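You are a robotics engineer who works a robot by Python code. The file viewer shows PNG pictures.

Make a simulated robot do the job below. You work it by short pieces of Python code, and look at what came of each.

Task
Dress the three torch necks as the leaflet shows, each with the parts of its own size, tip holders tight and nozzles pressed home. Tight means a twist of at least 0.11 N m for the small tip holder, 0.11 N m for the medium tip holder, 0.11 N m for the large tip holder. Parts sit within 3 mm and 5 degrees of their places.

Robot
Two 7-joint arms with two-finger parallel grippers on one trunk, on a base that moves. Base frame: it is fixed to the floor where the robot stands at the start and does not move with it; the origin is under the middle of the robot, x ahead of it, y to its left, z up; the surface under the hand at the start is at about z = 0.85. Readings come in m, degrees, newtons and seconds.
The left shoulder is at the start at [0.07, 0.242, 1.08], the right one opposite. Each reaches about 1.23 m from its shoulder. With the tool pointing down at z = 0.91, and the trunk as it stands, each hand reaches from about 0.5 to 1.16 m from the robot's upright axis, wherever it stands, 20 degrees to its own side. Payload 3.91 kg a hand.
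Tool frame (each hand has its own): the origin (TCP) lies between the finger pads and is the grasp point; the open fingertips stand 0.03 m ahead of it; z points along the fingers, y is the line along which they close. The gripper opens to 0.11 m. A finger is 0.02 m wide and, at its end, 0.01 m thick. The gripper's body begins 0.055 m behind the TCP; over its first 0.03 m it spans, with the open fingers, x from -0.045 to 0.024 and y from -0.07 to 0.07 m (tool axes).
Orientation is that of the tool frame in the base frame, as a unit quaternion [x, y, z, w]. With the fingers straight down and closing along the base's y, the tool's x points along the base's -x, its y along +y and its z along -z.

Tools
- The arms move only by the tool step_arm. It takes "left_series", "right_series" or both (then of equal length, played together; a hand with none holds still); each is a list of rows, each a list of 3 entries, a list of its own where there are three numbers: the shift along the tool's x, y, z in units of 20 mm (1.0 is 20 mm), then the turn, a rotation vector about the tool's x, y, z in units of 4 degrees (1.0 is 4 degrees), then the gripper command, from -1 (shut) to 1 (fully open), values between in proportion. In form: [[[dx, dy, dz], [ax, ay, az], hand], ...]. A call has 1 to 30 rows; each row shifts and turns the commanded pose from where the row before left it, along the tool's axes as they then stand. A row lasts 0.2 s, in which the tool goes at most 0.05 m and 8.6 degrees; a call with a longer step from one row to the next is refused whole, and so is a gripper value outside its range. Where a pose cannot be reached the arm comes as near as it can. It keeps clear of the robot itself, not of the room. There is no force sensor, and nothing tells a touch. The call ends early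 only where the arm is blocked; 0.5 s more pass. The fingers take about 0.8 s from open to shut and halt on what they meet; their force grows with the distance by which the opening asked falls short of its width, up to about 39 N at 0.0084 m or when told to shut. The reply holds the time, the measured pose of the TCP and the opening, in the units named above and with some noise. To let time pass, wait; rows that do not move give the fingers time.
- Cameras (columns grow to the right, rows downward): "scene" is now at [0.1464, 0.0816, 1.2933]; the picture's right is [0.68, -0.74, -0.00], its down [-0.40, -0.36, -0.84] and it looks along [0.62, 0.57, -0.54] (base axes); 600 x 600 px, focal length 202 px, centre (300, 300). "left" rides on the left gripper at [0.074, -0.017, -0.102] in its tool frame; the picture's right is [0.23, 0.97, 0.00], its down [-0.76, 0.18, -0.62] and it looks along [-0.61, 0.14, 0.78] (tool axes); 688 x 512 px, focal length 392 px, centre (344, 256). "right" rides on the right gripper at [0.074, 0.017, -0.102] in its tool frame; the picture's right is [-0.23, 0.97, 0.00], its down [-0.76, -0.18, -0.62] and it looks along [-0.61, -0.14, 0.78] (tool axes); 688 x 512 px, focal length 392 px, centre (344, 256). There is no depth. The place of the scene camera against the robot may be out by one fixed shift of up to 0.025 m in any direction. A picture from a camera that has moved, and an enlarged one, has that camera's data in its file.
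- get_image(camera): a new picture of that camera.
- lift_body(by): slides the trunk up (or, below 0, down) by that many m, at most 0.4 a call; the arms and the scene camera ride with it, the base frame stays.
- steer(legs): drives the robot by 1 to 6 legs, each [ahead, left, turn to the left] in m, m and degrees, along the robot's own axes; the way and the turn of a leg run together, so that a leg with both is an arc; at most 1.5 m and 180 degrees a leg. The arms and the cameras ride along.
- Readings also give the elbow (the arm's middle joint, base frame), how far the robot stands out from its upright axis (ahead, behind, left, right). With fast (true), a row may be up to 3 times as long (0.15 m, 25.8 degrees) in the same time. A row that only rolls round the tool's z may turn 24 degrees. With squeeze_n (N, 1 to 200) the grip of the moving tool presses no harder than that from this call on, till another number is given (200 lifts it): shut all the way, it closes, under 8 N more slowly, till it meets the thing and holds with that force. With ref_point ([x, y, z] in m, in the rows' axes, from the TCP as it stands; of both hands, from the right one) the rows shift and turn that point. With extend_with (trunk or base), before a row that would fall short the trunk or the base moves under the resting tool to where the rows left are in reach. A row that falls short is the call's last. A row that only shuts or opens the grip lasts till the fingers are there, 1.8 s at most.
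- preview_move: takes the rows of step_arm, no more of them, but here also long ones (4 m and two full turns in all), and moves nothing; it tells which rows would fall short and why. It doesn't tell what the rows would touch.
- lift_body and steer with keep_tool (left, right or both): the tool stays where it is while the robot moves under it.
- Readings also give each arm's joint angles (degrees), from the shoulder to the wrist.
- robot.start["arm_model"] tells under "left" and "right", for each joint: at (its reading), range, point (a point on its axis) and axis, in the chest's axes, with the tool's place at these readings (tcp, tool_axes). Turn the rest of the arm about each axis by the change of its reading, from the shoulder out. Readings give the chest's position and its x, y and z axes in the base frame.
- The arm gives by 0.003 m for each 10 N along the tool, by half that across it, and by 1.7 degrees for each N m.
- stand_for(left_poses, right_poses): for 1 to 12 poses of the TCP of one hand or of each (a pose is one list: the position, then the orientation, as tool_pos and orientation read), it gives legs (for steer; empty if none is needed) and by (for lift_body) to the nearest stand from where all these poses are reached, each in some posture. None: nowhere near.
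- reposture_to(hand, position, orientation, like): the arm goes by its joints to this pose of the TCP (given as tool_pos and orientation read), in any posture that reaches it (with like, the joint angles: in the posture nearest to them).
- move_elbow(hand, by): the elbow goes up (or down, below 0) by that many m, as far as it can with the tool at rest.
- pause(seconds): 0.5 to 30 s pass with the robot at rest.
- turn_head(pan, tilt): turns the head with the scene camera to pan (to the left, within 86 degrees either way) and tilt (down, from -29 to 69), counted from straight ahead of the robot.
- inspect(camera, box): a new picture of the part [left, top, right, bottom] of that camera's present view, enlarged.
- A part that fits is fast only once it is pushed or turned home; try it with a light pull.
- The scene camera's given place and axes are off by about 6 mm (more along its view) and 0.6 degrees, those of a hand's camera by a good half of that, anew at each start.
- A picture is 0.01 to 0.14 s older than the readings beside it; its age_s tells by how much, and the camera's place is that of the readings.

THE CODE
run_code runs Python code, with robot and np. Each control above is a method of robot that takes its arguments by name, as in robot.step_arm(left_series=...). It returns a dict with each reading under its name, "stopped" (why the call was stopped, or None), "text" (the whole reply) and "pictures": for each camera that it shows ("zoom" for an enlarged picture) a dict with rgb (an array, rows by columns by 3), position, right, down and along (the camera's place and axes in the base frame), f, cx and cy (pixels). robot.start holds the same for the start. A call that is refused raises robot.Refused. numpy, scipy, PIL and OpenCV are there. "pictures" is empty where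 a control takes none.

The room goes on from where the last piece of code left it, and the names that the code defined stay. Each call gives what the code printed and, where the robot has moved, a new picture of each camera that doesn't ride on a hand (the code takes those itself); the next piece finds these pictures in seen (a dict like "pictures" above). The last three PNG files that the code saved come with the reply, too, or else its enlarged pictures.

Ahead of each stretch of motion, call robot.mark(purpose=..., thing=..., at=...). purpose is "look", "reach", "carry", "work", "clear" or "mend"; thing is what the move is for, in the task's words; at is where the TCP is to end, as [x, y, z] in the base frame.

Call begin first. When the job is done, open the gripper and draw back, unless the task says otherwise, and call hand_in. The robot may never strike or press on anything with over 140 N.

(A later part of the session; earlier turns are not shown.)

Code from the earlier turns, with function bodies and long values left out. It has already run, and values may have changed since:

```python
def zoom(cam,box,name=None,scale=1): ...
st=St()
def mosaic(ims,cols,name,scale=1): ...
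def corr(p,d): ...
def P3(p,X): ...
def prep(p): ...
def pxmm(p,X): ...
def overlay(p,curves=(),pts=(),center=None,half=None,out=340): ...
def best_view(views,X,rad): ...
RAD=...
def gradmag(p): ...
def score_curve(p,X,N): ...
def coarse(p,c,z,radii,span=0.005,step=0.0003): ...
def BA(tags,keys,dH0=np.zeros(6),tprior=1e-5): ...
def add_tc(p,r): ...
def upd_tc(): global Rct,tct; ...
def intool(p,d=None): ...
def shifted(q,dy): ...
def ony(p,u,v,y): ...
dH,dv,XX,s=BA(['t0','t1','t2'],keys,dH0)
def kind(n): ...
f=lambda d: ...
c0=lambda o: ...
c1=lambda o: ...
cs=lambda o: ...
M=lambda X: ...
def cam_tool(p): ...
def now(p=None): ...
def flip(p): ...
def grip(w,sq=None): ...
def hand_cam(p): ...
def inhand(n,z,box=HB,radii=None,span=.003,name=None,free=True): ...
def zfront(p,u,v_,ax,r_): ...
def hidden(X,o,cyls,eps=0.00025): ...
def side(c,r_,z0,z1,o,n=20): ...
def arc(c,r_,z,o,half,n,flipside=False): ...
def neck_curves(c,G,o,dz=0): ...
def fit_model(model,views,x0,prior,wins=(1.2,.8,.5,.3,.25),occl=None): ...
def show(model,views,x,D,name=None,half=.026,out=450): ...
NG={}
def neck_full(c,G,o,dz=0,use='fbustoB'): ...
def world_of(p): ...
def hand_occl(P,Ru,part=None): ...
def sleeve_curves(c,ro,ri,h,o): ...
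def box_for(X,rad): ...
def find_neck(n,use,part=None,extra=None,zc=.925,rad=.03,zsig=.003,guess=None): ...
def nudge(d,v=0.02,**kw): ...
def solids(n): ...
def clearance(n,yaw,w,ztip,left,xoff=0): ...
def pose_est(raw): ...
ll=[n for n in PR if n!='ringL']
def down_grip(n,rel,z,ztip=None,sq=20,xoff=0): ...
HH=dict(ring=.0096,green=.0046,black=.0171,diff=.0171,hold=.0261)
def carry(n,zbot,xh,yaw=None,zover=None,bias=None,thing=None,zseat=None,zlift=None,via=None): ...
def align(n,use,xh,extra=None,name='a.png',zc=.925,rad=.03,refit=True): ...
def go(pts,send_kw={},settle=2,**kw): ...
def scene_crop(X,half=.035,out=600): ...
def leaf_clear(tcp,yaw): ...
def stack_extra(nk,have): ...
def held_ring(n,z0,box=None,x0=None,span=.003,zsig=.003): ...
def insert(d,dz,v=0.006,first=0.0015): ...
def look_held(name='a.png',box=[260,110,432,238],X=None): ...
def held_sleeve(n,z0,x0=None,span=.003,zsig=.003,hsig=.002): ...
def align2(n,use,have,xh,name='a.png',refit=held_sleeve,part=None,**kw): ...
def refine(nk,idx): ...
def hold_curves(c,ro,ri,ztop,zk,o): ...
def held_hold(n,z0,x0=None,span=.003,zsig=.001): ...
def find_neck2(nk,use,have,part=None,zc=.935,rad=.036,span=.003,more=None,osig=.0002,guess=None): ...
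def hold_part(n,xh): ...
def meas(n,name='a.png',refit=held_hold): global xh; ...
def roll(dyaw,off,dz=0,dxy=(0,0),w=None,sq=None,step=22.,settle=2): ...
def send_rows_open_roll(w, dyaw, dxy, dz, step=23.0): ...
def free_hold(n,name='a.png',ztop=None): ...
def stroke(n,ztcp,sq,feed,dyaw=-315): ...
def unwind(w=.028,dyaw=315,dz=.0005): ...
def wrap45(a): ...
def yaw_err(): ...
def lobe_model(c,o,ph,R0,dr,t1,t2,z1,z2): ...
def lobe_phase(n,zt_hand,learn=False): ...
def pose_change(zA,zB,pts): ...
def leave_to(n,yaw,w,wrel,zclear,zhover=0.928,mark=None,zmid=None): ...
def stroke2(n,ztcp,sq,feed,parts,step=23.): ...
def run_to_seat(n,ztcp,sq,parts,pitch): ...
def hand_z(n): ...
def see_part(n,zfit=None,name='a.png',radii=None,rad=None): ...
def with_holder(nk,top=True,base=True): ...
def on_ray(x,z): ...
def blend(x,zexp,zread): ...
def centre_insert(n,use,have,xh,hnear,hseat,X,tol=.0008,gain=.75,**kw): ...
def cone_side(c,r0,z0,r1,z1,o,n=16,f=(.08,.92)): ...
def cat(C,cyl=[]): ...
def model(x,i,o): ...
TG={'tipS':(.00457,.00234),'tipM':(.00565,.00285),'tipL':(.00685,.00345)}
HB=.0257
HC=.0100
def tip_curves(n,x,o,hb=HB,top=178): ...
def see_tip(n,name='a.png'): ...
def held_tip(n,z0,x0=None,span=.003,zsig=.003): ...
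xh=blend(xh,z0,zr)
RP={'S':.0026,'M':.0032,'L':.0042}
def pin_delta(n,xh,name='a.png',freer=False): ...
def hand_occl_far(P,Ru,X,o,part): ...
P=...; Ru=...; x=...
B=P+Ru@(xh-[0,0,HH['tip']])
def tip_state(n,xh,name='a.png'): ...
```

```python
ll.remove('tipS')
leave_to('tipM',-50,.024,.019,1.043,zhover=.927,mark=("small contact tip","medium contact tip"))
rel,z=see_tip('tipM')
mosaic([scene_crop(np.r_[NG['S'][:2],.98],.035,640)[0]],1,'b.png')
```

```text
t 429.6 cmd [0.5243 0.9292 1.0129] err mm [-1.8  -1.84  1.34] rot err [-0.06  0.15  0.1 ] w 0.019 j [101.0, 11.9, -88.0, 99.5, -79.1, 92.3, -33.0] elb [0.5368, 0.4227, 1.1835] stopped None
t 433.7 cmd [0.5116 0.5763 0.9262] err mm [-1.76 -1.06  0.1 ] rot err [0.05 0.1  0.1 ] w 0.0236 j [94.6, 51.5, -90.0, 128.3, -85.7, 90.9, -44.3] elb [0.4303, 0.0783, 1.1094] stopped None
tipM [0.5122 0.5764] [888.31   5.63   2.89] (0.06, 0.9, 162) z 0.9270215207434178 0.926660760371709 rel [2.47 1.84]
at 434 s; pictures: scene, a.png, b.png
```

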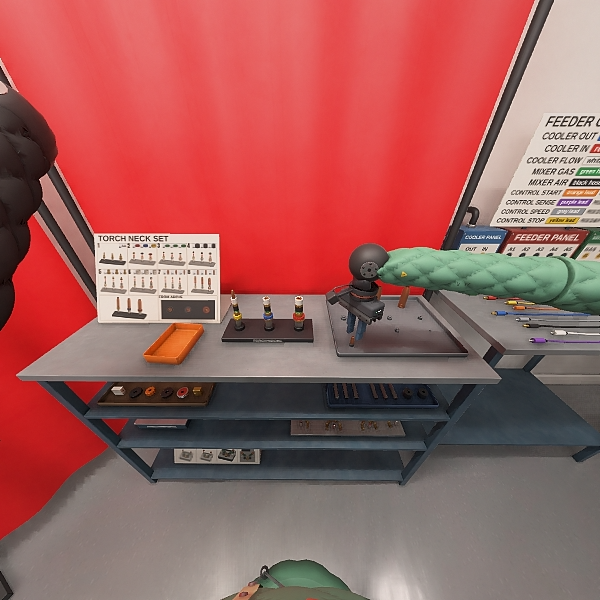

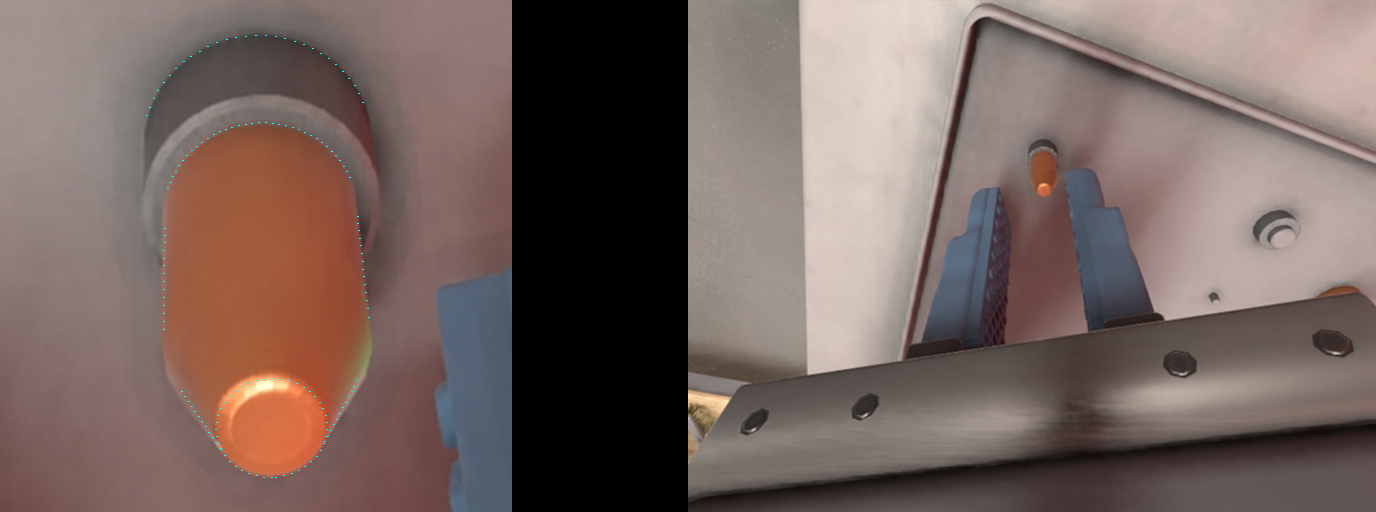

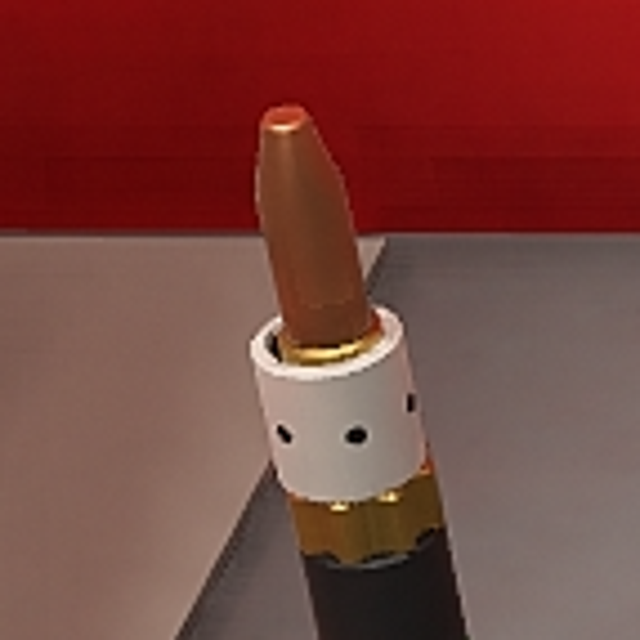

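```python
z0=down_grip('tipM',rel,z,ztip=.868,sq=15); zr=.8883-st.last['right_tool_pos'][2]
xh,im=held_tip('tipM',z0); xh=blend(xh,z0,zr)
mosaic([im],1,'b.png')
assert .009<st.last['right_gripper_width']<.012 and abs(xh[0])<.004
NB_=np.array([-.0015,-.0015,.001])
carry('tipM',0.9845,xh,thing="medium contact tip",zseat=.9715,zover=.982)
d,h,d0,h0=pin_delta('tipM',xh,freer=True)
```

```text
t 434.6 cmd [0.514  0.5781 0.8975] err mm [-2.53 -1.5   1.76] rot err [0.05 0.1  0.1 ] w 0.0236 j [93.7, 51.2, -92.0, 128.1, -87.8, 89.1, -44.3] elb [0.4322, 0.0813, 1.1007] stopped None
t 436.0 cmd [0.514  0.5781 0.8975] err mm [-2.53 -1.4   1.66] rot err [ 0.1  -0.05  0.1 ] w 0.0102 j [93.7, 51.2, -92.0, 128.2, -88.1, 89.1, -44.2] elb [0.4322, 0.0813, 1.1007] stopped None
held tipM [  1.78   0.08 -12.01  25.46] (0.028, 0.95, 59)
depth by size, height, centring [-12.01  -9.7  -10.9  -11.12] -> [  1.18   0.2  -11.15]
t 439.9 cmd [0.5367 0.8369 1.0291] err mm [-4.11 -1.06  1.65] rot err [-0.05 -0.1   0.1 ] w 0.0101 j [102.0, 21.5, -87.5, 106.8, -77.8, 93.2, -35.3] elb [0.5301, 0.3352, 1.1872] stopped None
neck M off mm [ 0.73 -0.62  1.02] parts [ 0.42 -0.05  0.45 -0.23 -0.13  0.19 -0.12  0.18] (0.043, 0.92, 302) tilt [-0.08 -0.09  0.2 ]
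by hand model: delta [ 1.47 -1.71] pin bottom 0.98468
two views: delta [ 0.39 -0.97] pin bottom 0.98352 rp 2.84 scene off [-0.02  0.78] (0.047, 0.81, 173)
at 440 s; pictures: scene, b.png, a.png
```

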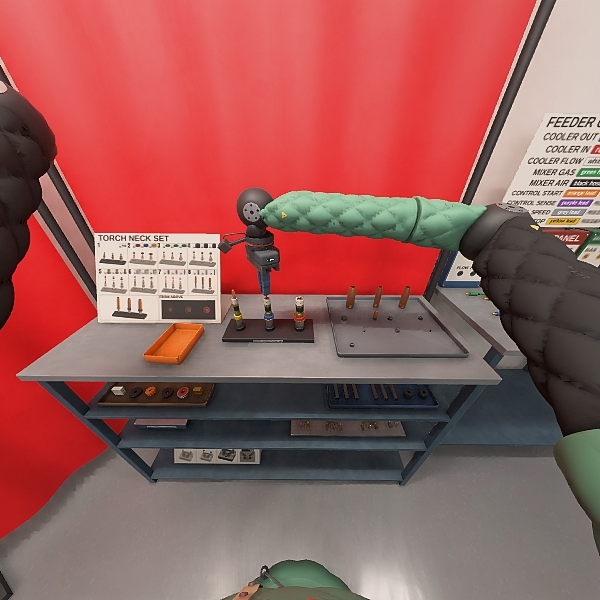

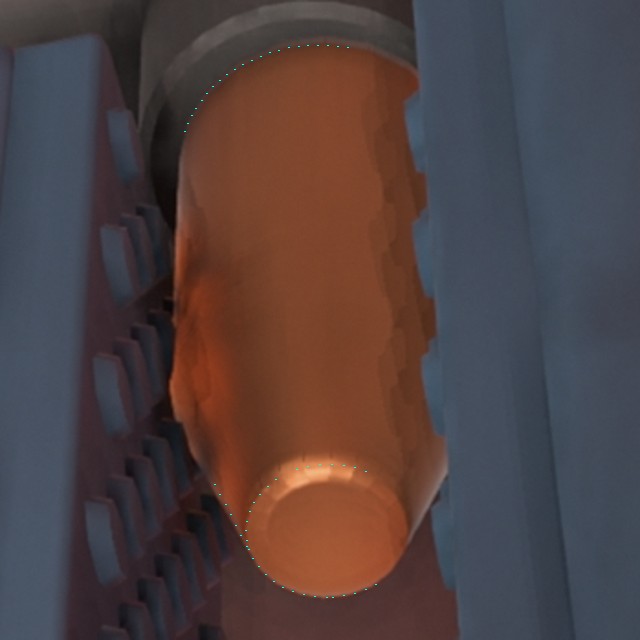

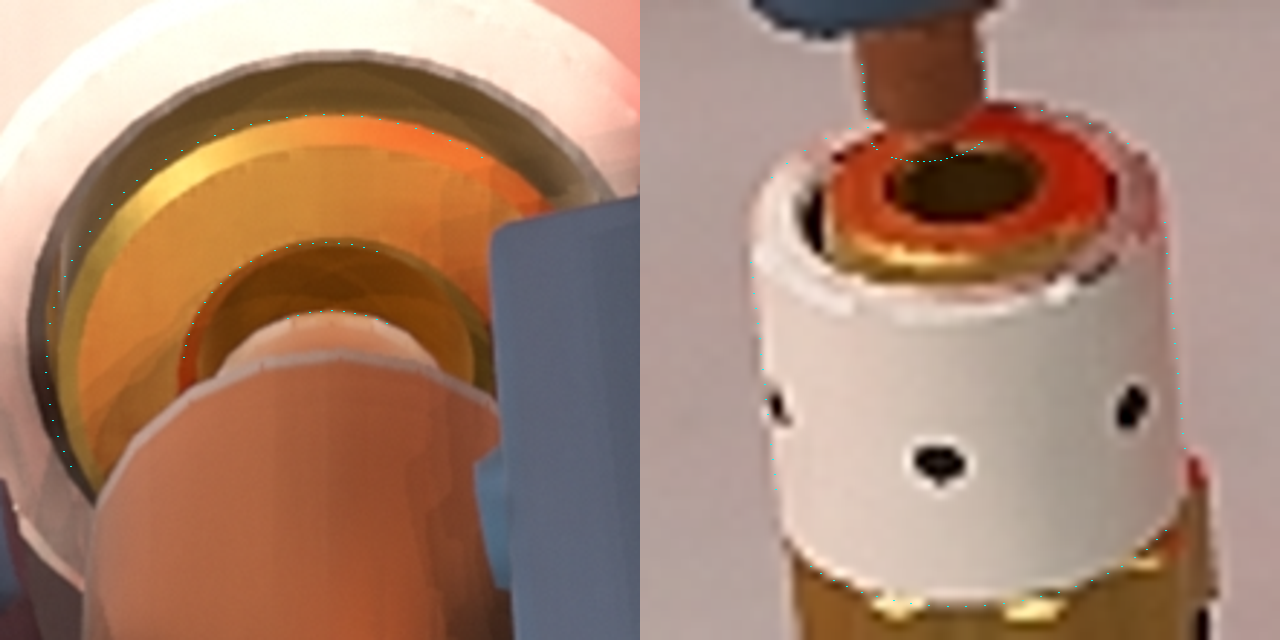

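```python
nudge([.00105,-.0013,.9822-h0],v=.004,nmin=1)
d,h,d0,h0=pin_delta('tipM',xh)
```

```text
t 440.6 cmd [0.5378 0.8356 1.0267] err mm [-3.66 -0.56  1.64] rot err [ 0.1  -0.05  0.1 ] w 0.0101 j [101.8, 21.7, -87.6, 107.0, -78.0, 93.1, -35.3] elb [0.531, 0.3293, 1.1887] stopped None
neck M off mm [ 0.31 -1.    0.48] parts [ 0.45 -0.04  0.45 -0.24 -0.13  0.2  -0.2   0.15] (0.055, 0.9, 312) tilt [-0.15 -0.12  0.13]
by hand model: delta [ 1.16 -0.25] pin bottom 0.98282
two views: delta [0.26 0.4 ] pin bottom 0.98212 rp 2.85 scene off [-0.06  0.65] (0.051, 0.86, 185)
at 441 s; pictures: scene, a.png
```

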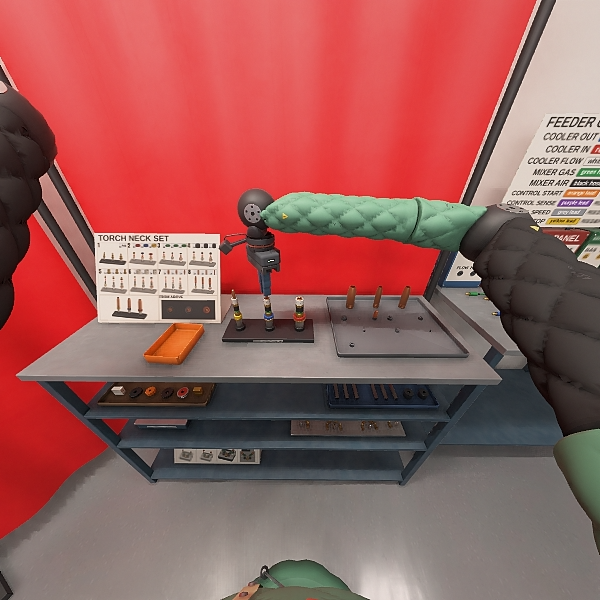

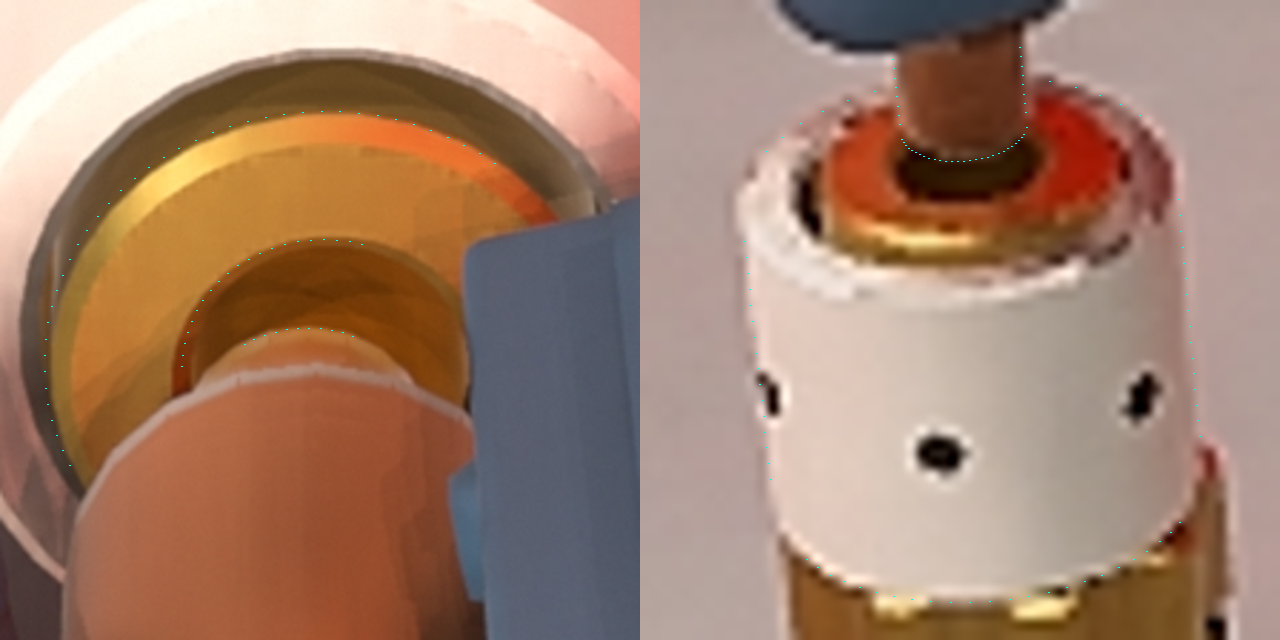

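```python
def tip_meas(n,xh):
    nk=n[-1]; xn,im=held_tip(n,xh[2],x0=xh); slip=on_ray(xn,xh[2])-xh
    x,P,Ru,im2=find_neck2(nk,'boB',['ring','green','black','diff'],part=[(xh,TG[n][0],xh[2]-HH['tip'],xh[2])],more=with_holder(nk,base=False),zc=.955,rad=.04,osig=.0001)
    B=P+Ru@(xh-[0,0,HH['tip']]); d=x[:2]-B[:2]; h=B[2]-x[2]; print('offset mm',(d*1000).round(2),'pin bottom',round(h,5),'shift in hand',(slip*1000).round(2)); return d,h,np.linalg.norm(slip)
def seat_tip(n,xh,d,h):
    insert(d,.9765-h,first=max(.0002,h-.9818),v=.004)
    d,h,s=tip_meas(n,xh)
    if h<.9788 and s<.0003 and np.linalg.norm(d)<.0012: nudge([0,0,.9710-h],v=.004)
    else: print('NOT seated')
    tip_state(n,xh)
seat_tip('tipM',xh,np.array([.00055,.00005]),.9825)
```

```text
t 441.5 cmd [0.5383 0.8356 1.0207] err mm [-3.31 -1.21  3.24] rot err [ 0.16 -0.2   0.1 ] w 0.0102 j [101.6, 21.8, -87.7, 107.2, -78.5, 92.9, -35.3] elb [0.5315, 0.3319, 1.1833] stopped None
held tipM [  4.28  -0.5  -14.51  29.41] (0.031, 1.0, 59)
neck M off mm [ 0.26 -0.84  0.09] parts [ 0.42 -0.04  0.44 -0.23 -0.15  0.2  -0.26  0.18] (0.05, 0.92, 300) tilt [-0.06 -0.32  0.06]
offset mm [0.2  0.52] pin bottom 0.97904 shift in hand [ 0.74 -0.24  0.  ]
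NOT seated
held tipM [  4.44  -0.54 -14.73  29.5 ] (0.029, 1.0, 59)
neck M off mm [ 0.28 -0.85  0.04] parts [ 0.42 -0.04  0.43 -0.23 -0.16  0.2  -0.27  0.16] (0.048, 0.92, 299) tilt [-0.06 -0.32  0.06]
offset mm [0.26 0.5 ] shoulder at 0.98788
at 442 s; pictures: scene, a.png
```

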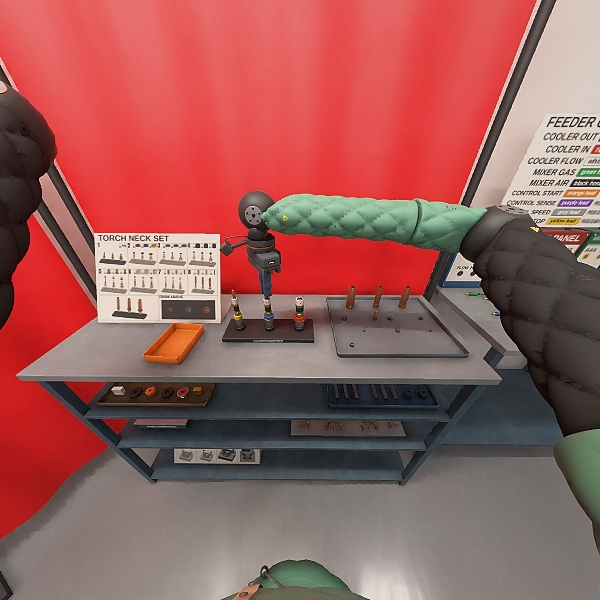

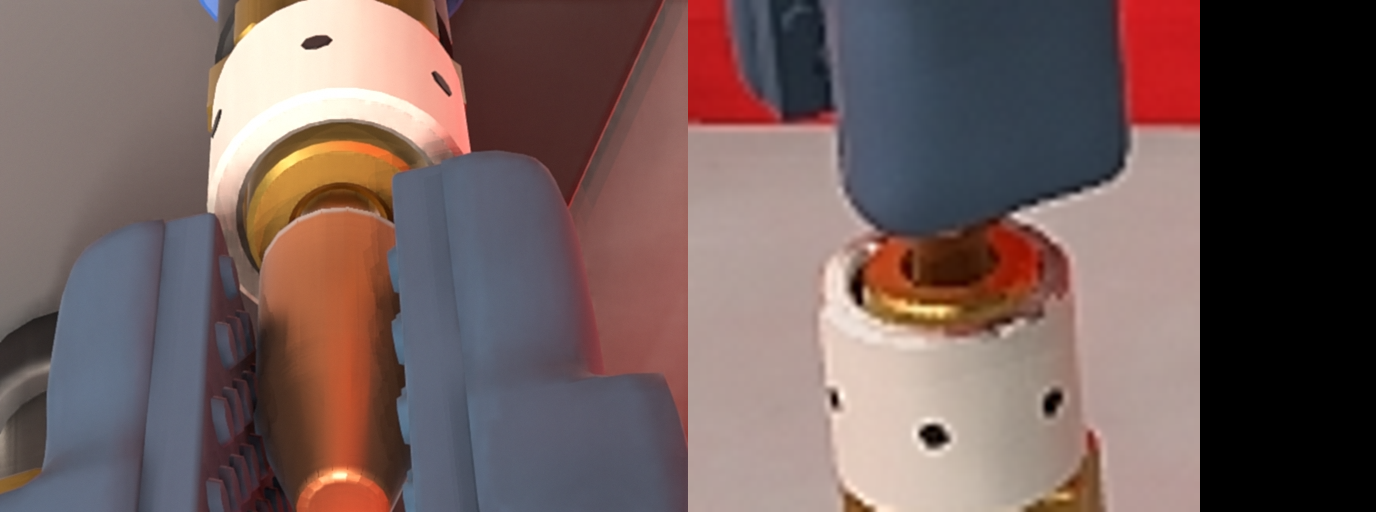

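```python
mosaic([zoom("right",box_for(np.r_[NG['M'][:2],.982],.010))['rgb'],scene_crop(np.r_[NG['M'][:2],.982],.012,512)[0]],2,'a.png')
def held_tip_tilt(n,xh,name=None):
    pf=hand_cam(robot.get_image(camera="right")['pictures']['right'])
    u,v_=P3(pf,xh-[0,0,.016])[0]; hh=52; hw=hh*688/512
    p=hand_cam(zoom("right",[u-hw,v_-hh,u+hw,v_+hh])); rb,rt=TG[n]
    def model(x,i,o):
        return cat([arc(x[:2],rt,xh[2],o,178,60),arc(x[2:4],rb,xh[2]-HB,o,70,40)])
    o=np.array(p['position']); x1=np.r_[xh[:2],xh[:2]]; X,N,_c=model(x1,0,o)
    for sl,k in ((slice(0,60),0),(slice(60,100),2)):
        _s,a,b=max((score_curve(p,X[sl]+[a,b,0],N[sl]),a,b) for a in np.arange(-.002,.0021,.0001) for b in np.arange(-.0006,.00061,.0002)); x1[k:k+2]+=[a,b]
    x,D,q=fit_model(model,[p],x1,np.array([.01]*4),wins=(.35,.25,.2),occl=hand_occl(np.zeros(3),np.eye(3)))
    print('top',(x[:2]*1000).round(2),'bottom',(x[2:]*1000).round(2),'lean deg',np.degrees((x[:2]-x[2:])/HB).round(2),q)
    if name: mosaic(show(model,[p],x,D,out=640),1,name)
    return x
held_tip_tilt('tipM',xh,'b.png')
```

```text
top [1.9  0.03] bottom [0.6  0.46] lean deg [ 2.91 -0.96] (0.028, 0.97, 67)
at 442 s; pictures: a.png, b.png
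```

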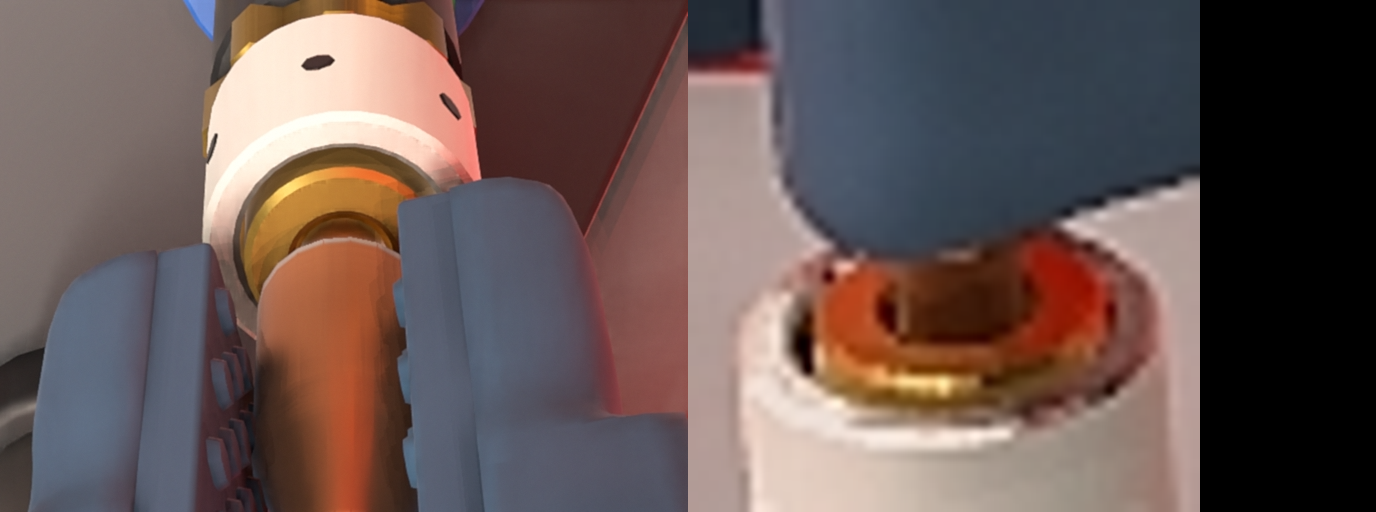

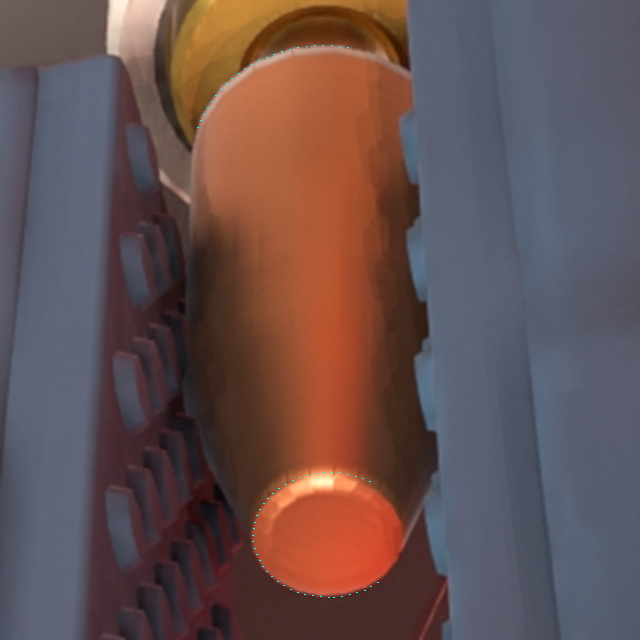

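```python
insert([-.0003,.00095],-.0080,first=.0015,v=.004)
held_tip_tilt('tipM',xh); tip_state('tipM',xh)
```

```text
t 442.5 cmd [0.538  0.8366 1.0127] err mm [-2.81 -2.46  5.74] rot err [ 0.06 -0.15  0.2 ] w 0.0101 j [101.2, 21.8, -87.9, 107.1, -78.9, 92.6, -35.3] elb [0.5331, 0.3317, 1.1804] stopped None
top [2.01 0.32] bottom [-0.4   0.15] lean deg [5.37 0.37] (0.04, 0.99, 67)
held tipM [  4.3   -0.26 -14.45  29.41] (0.035, 0.98, 56)
neck M off mm [ 0.64 -0.52 -0.24] parts [ 0.42 -0.05  0.42 -0.24 -0.15  0.2  -0.19  0.17] (0.041, 0.93, 271) tilt [-0.01 -0.27  0.12]
offset mm [-0.13  0.28] shoulder at 0.98137
at 443 s; pictures: scene, a.png
```

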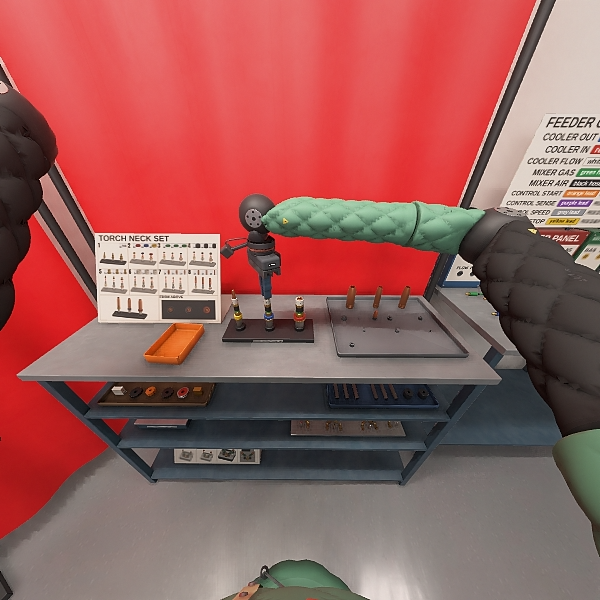

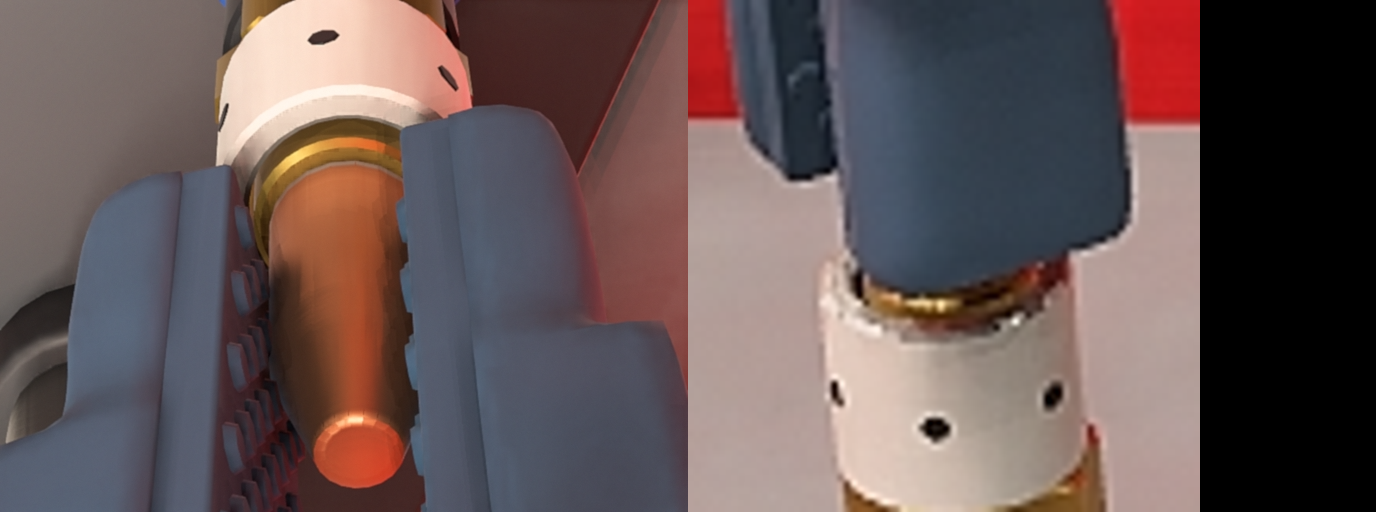

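```python
robot.mark(purpose="clear",thing="medium contact tip",at=[float(st.p[0]),float(st.p[1]),1.043]); grip(.021,200)
def tip_on_neck(n,name='a.png'):
    nk=n[-1]; x,P,Ru,im2=find_neck2(nk,'boB',['ring','green','black','diff'],part=[(np.array([0,0,-.011]),TG[n][0]+.001,-.04,-.011)],more=with_holder(nk,base=False),zc=.955,rad=.04,osig=.0001)
    raw=zoom("right",box_for(np.r_[NG[nk][:2],.992],.018)); p=corr(raw,dH); P2,Ru2=world_of(raw); c=P2+Ru2@(Ru.T@(np.r_[x[:2],.9807+x[2]]-P)); rb,rt=TG[n]
    model=lambda y,i,o: cat([arc(y[:2],rt,c[2]+HB,o,178,60),arc(y[2:4],rb,c[2],o,70,40)])
    o=np.array(p['position']); x1=np.r_[c[:2],c[:2]]; X,N,_c=model(x1,0,o)
    _s,a,b=max((score_curve(p,X[:60]+[a,b,0],N[:60]),a,b) for a in np.arange(-.0025,.0026,.0002) for b in np.arange(-.0025,.0026,.0002)); x1[:2]+=[a,b]
    y,D,q=fit_model(model,[p],x1,np.array([.01]*4),wins=(.5,.35,.25,.2),occl=hand_occl(P2,Ru2))
    print('top off',((y[:2]-c[:2])*1000).round(2),'shoulder off',((y[2:]-c[:2])*1000).round(2),'lean deg',np.degrees((y[:2]-y[2:])/HB).round(1),q)
    mosaic(show(model,[p],y,D,out=600)+[scene_crop(np.r_[NG[nk][:2],.985],.025,600)[0]],2,name)
tip_on_neck('tipM')
```

```text
t 443.3 cmd [0.538  0.8366 1.0127] err mm [-2.41 -1.96 -0.06] rot err [-0.1  -0.21  0.2 ] w 0.0209 j [101.0, 21.8, -88.2, 107.3, -79.1, 92.5, -35.2] elb [0.533, 0.332, 1.1811] stopped None
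neck M off mm [-1.27 -1.32 -0.03] parts [ 0.37 -0.06  0.35 -0.24 -0.23  0.19 -0.29  0.15] (0.044, 0.91, 279) tilt [-0.12 -0.33  0.24]
top off [ 0.31 -0.94] shoulder off [-0.21 -0.06] lean deg [ 1.2 -2. ] (0.033, 0.98, 99)
at 443 s; pictures: scene, a.png
```

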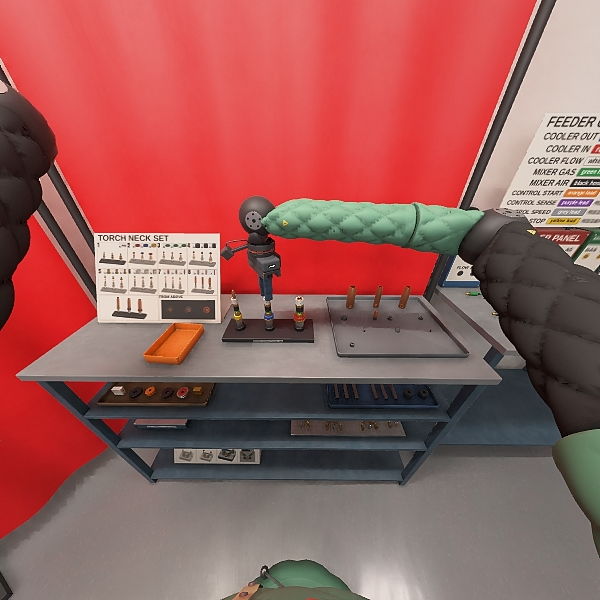

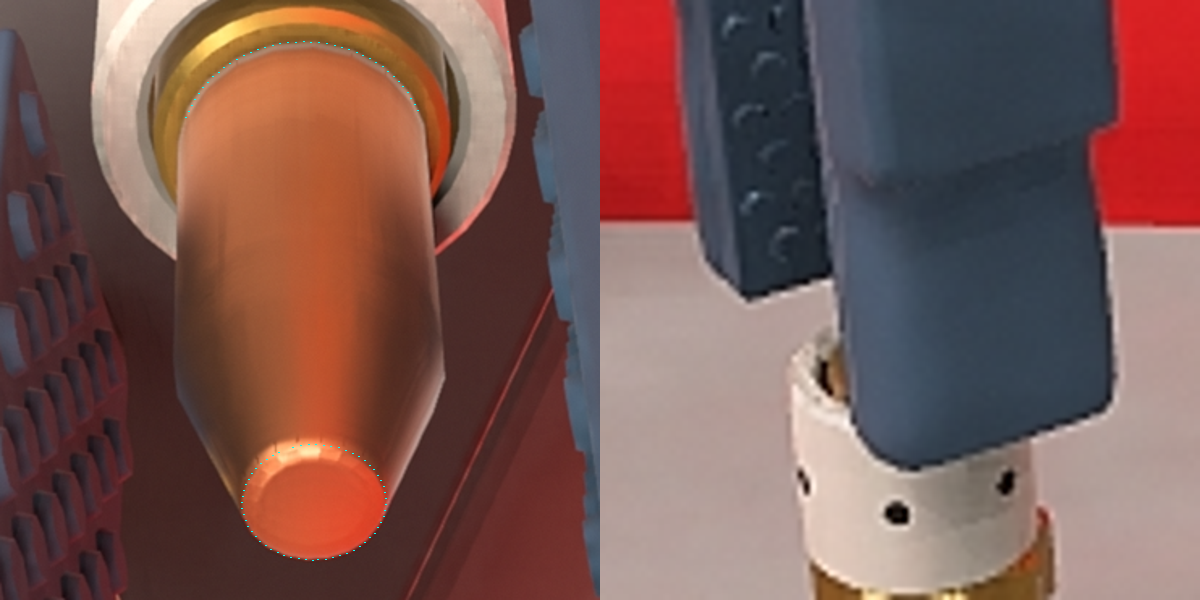

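```python
ll.remove('tipM')
leave_to('tipL',-50,.027,None,1.043,zhover=.927,mark=("medium contact tip","large contact tip"))
rel,z=see_tip('tipL')
def tip_scene(n):
    nk=n[-1]; ps=scene_crop(np.r_[NG[nk][:2],.98])[1]; rb,rt=TG[n]; rd=RAD['diff'+nk][0]; R_=np.array(ps['right']); D_=np.array(ps['down']); o=np.array(ps['position'])
    v=np.r_[NG[nk][:2],0]-np.r_[o[:2],0]; v/=np.linalg.norm(v); lf=np.array([-v[1],v[0],0])
    def model(x,i,o):
        c=np.r_[NG[nk][:2],0]+x[0]*R_+x[1]*D_; b=c+x[2]*lf; z0=.9807+c[2]+x[4]
        C=[side(c,rd,c[2]+.965,c[2]+.978,o,16),arc(c,rd,c[2]+.9632,o,60,24)]
        T=[side(b,rb,z0+.005,z0+HB-HC-.001,o,14),cone_side(b,rb,z0+HB-HC,rt,z0+HB,o,12),arc(b,rt,z0+HB,o,70,14,True)]
        T=[(X+np.outer(X[:,2]-z0,lf)*x[3]*10,N) for X,N in T]
        return cat(C+T)
    x0=np.zeros(5); X,N,_c=model(x0,0,o); g=np.arange(-.003,.0031,.00025); _s,a,b=max((score_curve(ps,X+a*R_+b*D_,N),a,b) for a in g for b in g); x0[:2]=[a,b]
    x,D,q=fit_model(model,[ps],x0,np.array([.003,.003,.002,.01,.003]),wins=(1.2,.9,.7,.5))
    print(n,'side off mm',round(x[2]*1000,2),'lean deg',round(np.degrees(x[3]*10),2),'height err mm',round(x[4]*1000,2),q)
    return show(model,[ps],x,D,out=600)[0]
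mosaic([tip_scene('tipS'),tip_scene('tipM')],2,'b.png')
```

```text
t 447.7 cmd [0.6578 0.4891 0.9262] err mm [-3.3 -1.7  2.2] rot err [-0.21  0.1   0.2 ] w 0.0269 j [94.4, 55.4, -90.8, 111.7, -86.9, 91.6, -65.0] elb [0.406, 0.0504, 1.1069] stopped None
tipL [0.6569 0.4871] [886.84   7.     3.57] (0.075, 0.85, 161) z 0.9266800877891332 0.9275400438945667 rel [1.5  1.26]
tipS side off mm -0.51 lean deg 0.29 height err mm 0.84 (0.036, 0.95, 121)
tipM side off mm -0.66 lean deg -1.6 height err mm 0.91 (0.038, 0.89, 121)
at 448 s; pictures: scene, a.png, b.png
```

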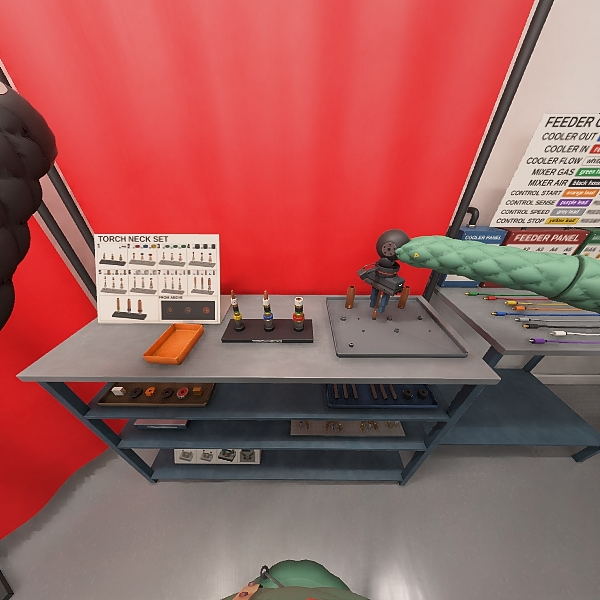

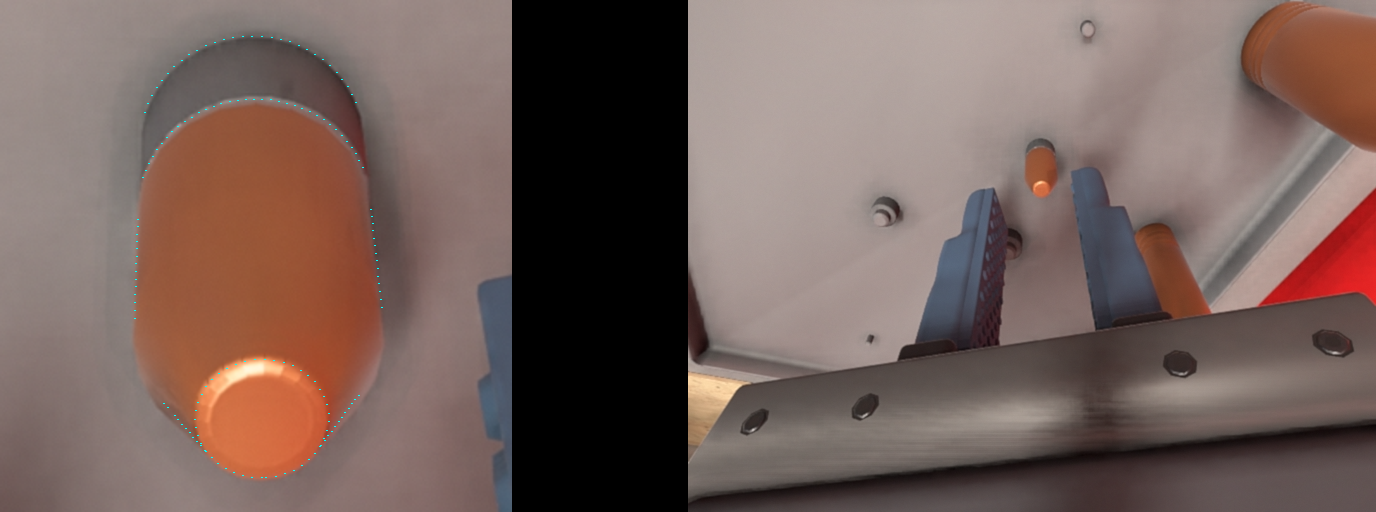

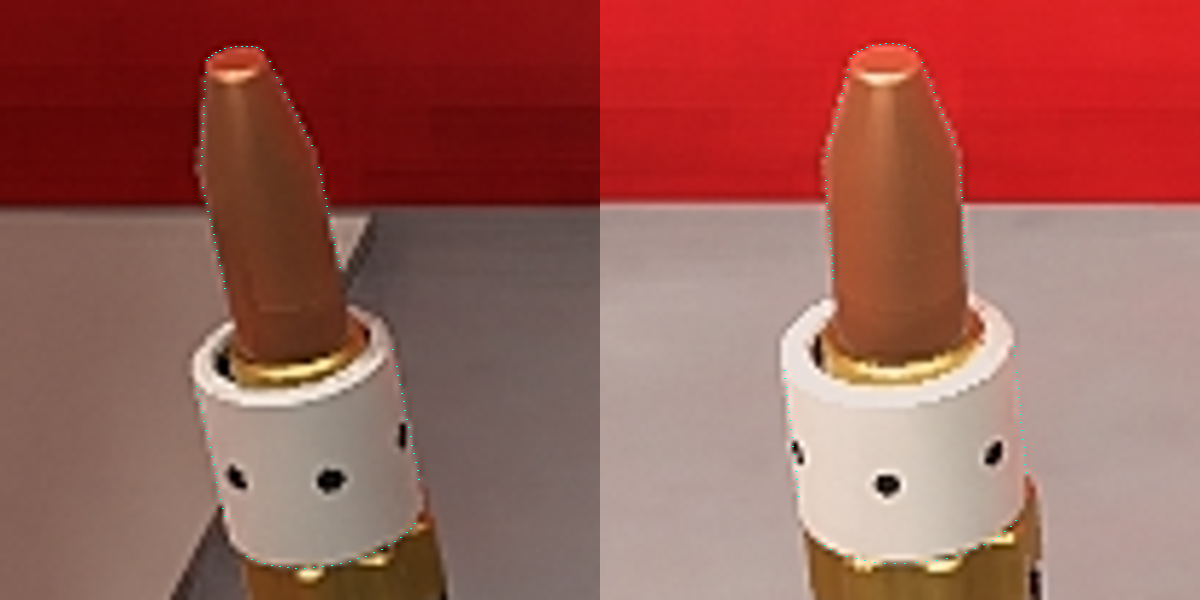

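```python
TG['tipL']=(.00692,.00353)
z0=down_grip('tipL',rel,z,ztip=.8675,sq=15); zr=.8883-st.last['right_tool_pos'][2]
xs,im=held_tip('tipL',z0); xb=blend(xs,z0,zr); xh=on_ray(xs,xb[2]-.0009); print(xh)
mosaic([im],1,'b.png')
assert .0115<st.last['right_gripper_width']<.0145 and abs(xh[0])<.004
NB_=np.array([-.0020,-.0012,.001])
carry('tipL',0.9845,xh,thing="large contact tip",zseat=.9715,zover=.982)
held_tip_tilt('tipL',xh)
RP['L']=.0040
d,h,d0,h0=pin_delta('tipL',xh,freer=True)
```

```text
t 448.6 cmd [0.6593 0.4904 0.8962] err mm [-2.21 -1.77  1.74] rot err [-0.21  0.1   0.2 ] w 0.0269 j [92.3, 55.3, -91.5, 111.5, -89.0, 89.8, -65.0] elb [0.4071, 0.0513, 1.0967] stopped None
t 450.1 cmd [0.6593 0.4904 0.8962] err mm [-2.41 -1.87  1.64] rot err [-0.05 -0.1   0.2 ] w 0.0129 j [92.2, 55.3, -91.4, 111.6, -89.0, 89.7, -65.0] elb [0.4039, 0.047, 1.0935] stopped None
held tipL [-0.16  0.47 -8.77 24.97] (0.04, 0.86, 72)
depth by size, height, centring [ -8.77  -9.2   -9.5  -10.77] -> [ 0.35  0.37 -9.49]
[ 0.001   0.0003 -0.0104]
t 454.4 cmd [0.5509 0.742  1.0284] err mm [-0.52 -1.86  1.21] rot err [-0.06  0.15  0.2 ] w 0.0128 j [101.9, 31.6, -87.3, 112.4, -77.5, 94.2, -39.8] elb [0.5077, 0.2405, 1.1792] stopped None
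top [1.02 0.32] bottom [0.7  0.12] lean deg [0.72 0.46] (0.022, 0.87, 78)
neck L off mm [0.17 0.36 0.3 ] parts [-0.63  0.54 -0.35  0.63 -0.1  -0.39 -0.52 -0.01] (0.054, 0.87, 325) tilt [-0.08  0.05  0.24]
by hand model: delta [-0.36 -0.83] pin bottom 0.98557
two views: delta [-0.57 -0.68] pin bottom 0.98388 rp 3.43 scene off [0.23 0.42] (0.051, 0.85, 193)
at 454 s; pictures: scene, b.png, a.png
```

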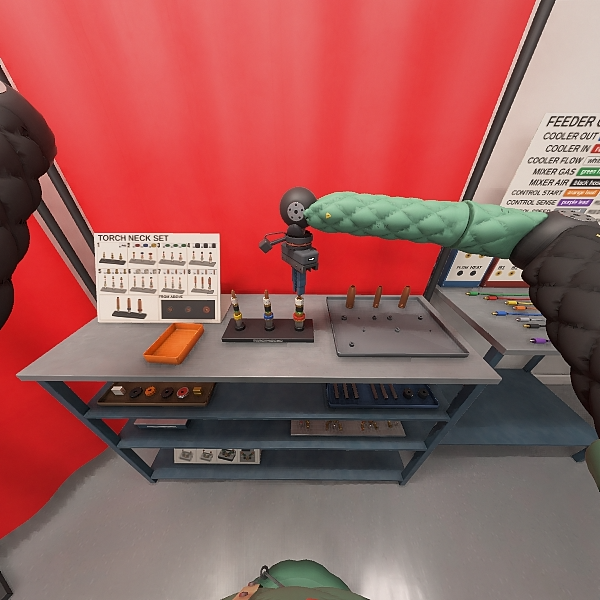

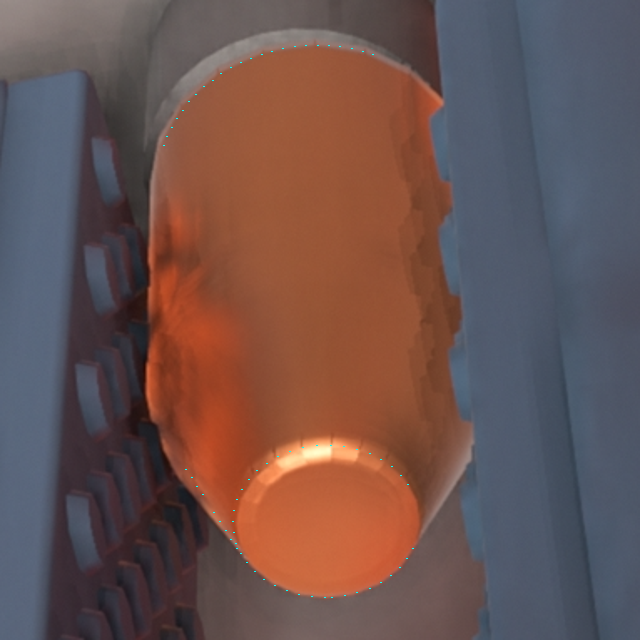

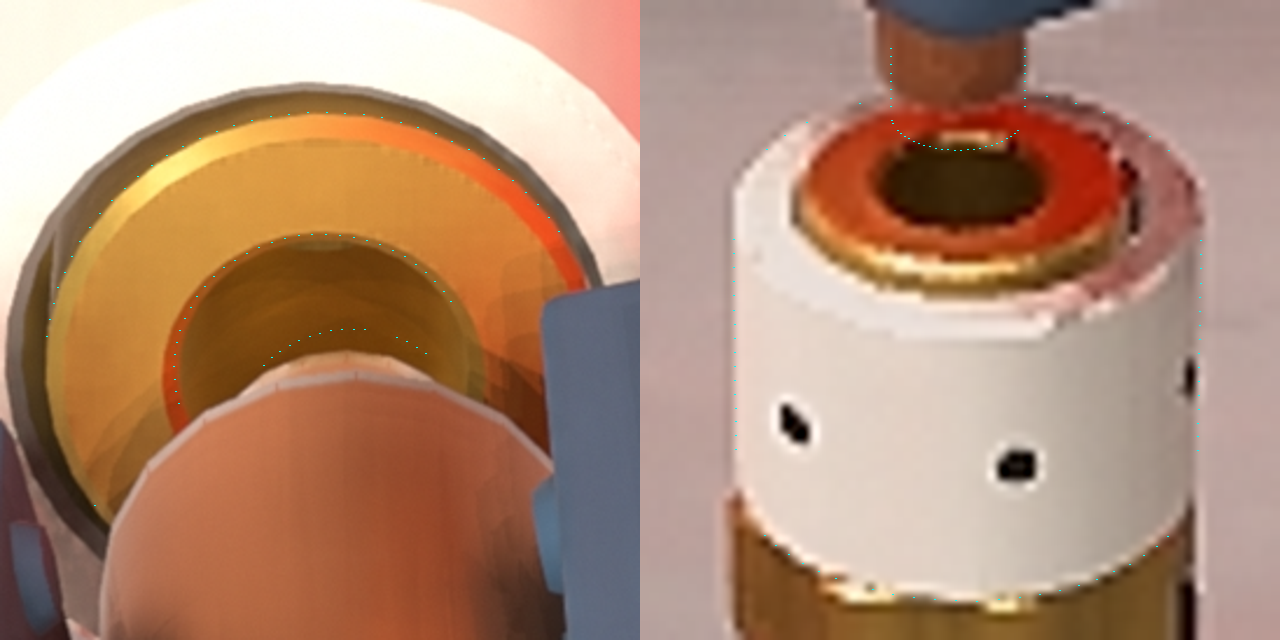

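```python
nudge([-.0003,-.0007,.9820-h0],v=.004,nmin=1)
RP['L']=.0038
d,h,d0,h0=pin_delta('tipL',xh)
```

```text
t 455.1 cmd [0.5506 0.7413 1.0248] err mm [-2.22 -0.46  1.79] rot err [-0.06  0.15  0.2 ] w 0.0128 j [101.7, 31.7, -87.4, 112.6, -77.7, 94.1, -39.7] elb [0.5056, 0.2408, 1.1809] stopped None
neck L off mm [ 0.55 -0.85 -0.02] parts [-0.67  0.54 -0.35  0.64 -0.09 -0.37 -0.46  0.08] (0.041, 0.95, 348) tilt [-0.11  0.2   0.22]
by hand model: delta [0.23 0.13] pin bottom 0.98134
two views: delta [-0.55  0.17] pin bottom 0.97946 rp 3.68 scene off [0.28 0.53] (0.04, 0.85, 187)
at 455 s; pictures: scene, a.png
```

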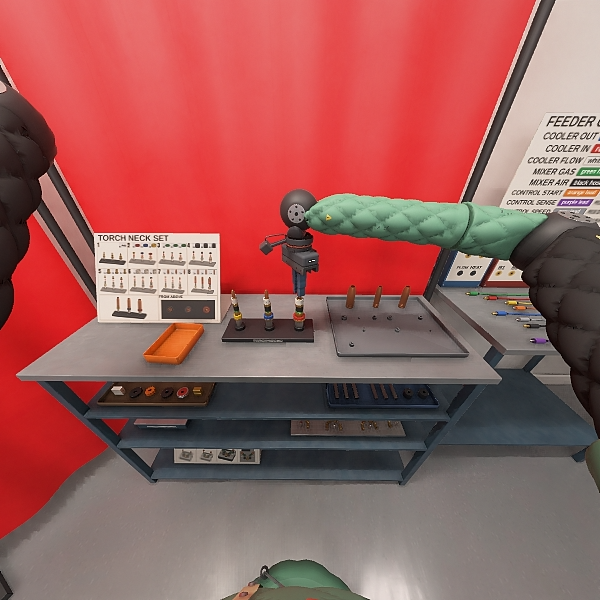

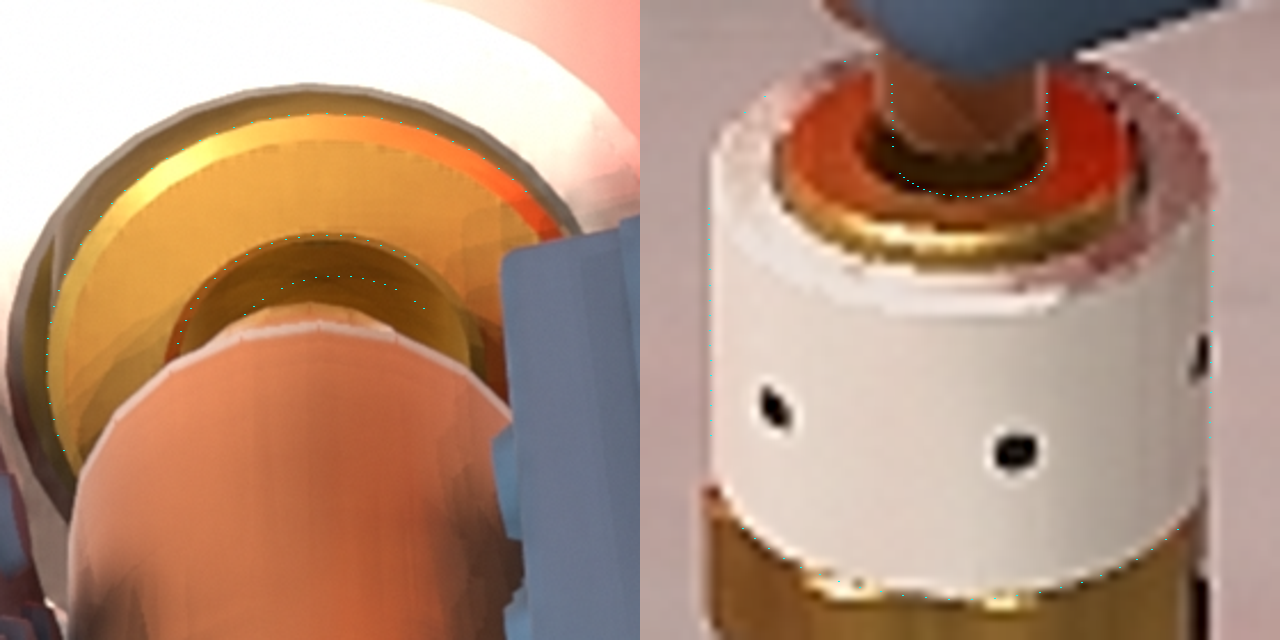

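```python
insert([.0001,.00015],.9707-.9815,first=.0003,v=.004)
held_tip_tilt('tipL',xh); tip_state('tipL',xh)
```

```text
t 456.4 cmd [0.5507 0.7414 1.014 ] err mm [-0.82 -1.21  4.79] rot err [0.05 0.1  0.2 ] w 0.0128 j [101.1, 31.7, -87.7, 112.8, -78.4, 93.6, -39.6] elb [0.51, 0.239, 1.173] stopped None
top [1.04 0.26] bottom [0.76 0.11] lean deg [0.63 0.32] (0.019, 0.95, 81)
held tipL [ 0.02  0.41 -8.99 25.67] (0.046, 0.93, 69)
neck L off mm [ 1.2  -0.87 -0.52] parts [-0.67  0.56 -0.37  0.65 -0.12 -0.37 -0.56  0.08] (0.045, 0.89, 291) tilt [-0.09  0.04  0.28]
offset mm [-0.1  -0.27] shoulder at 0.98221
at 456 s; pictures: scene, a.png
```

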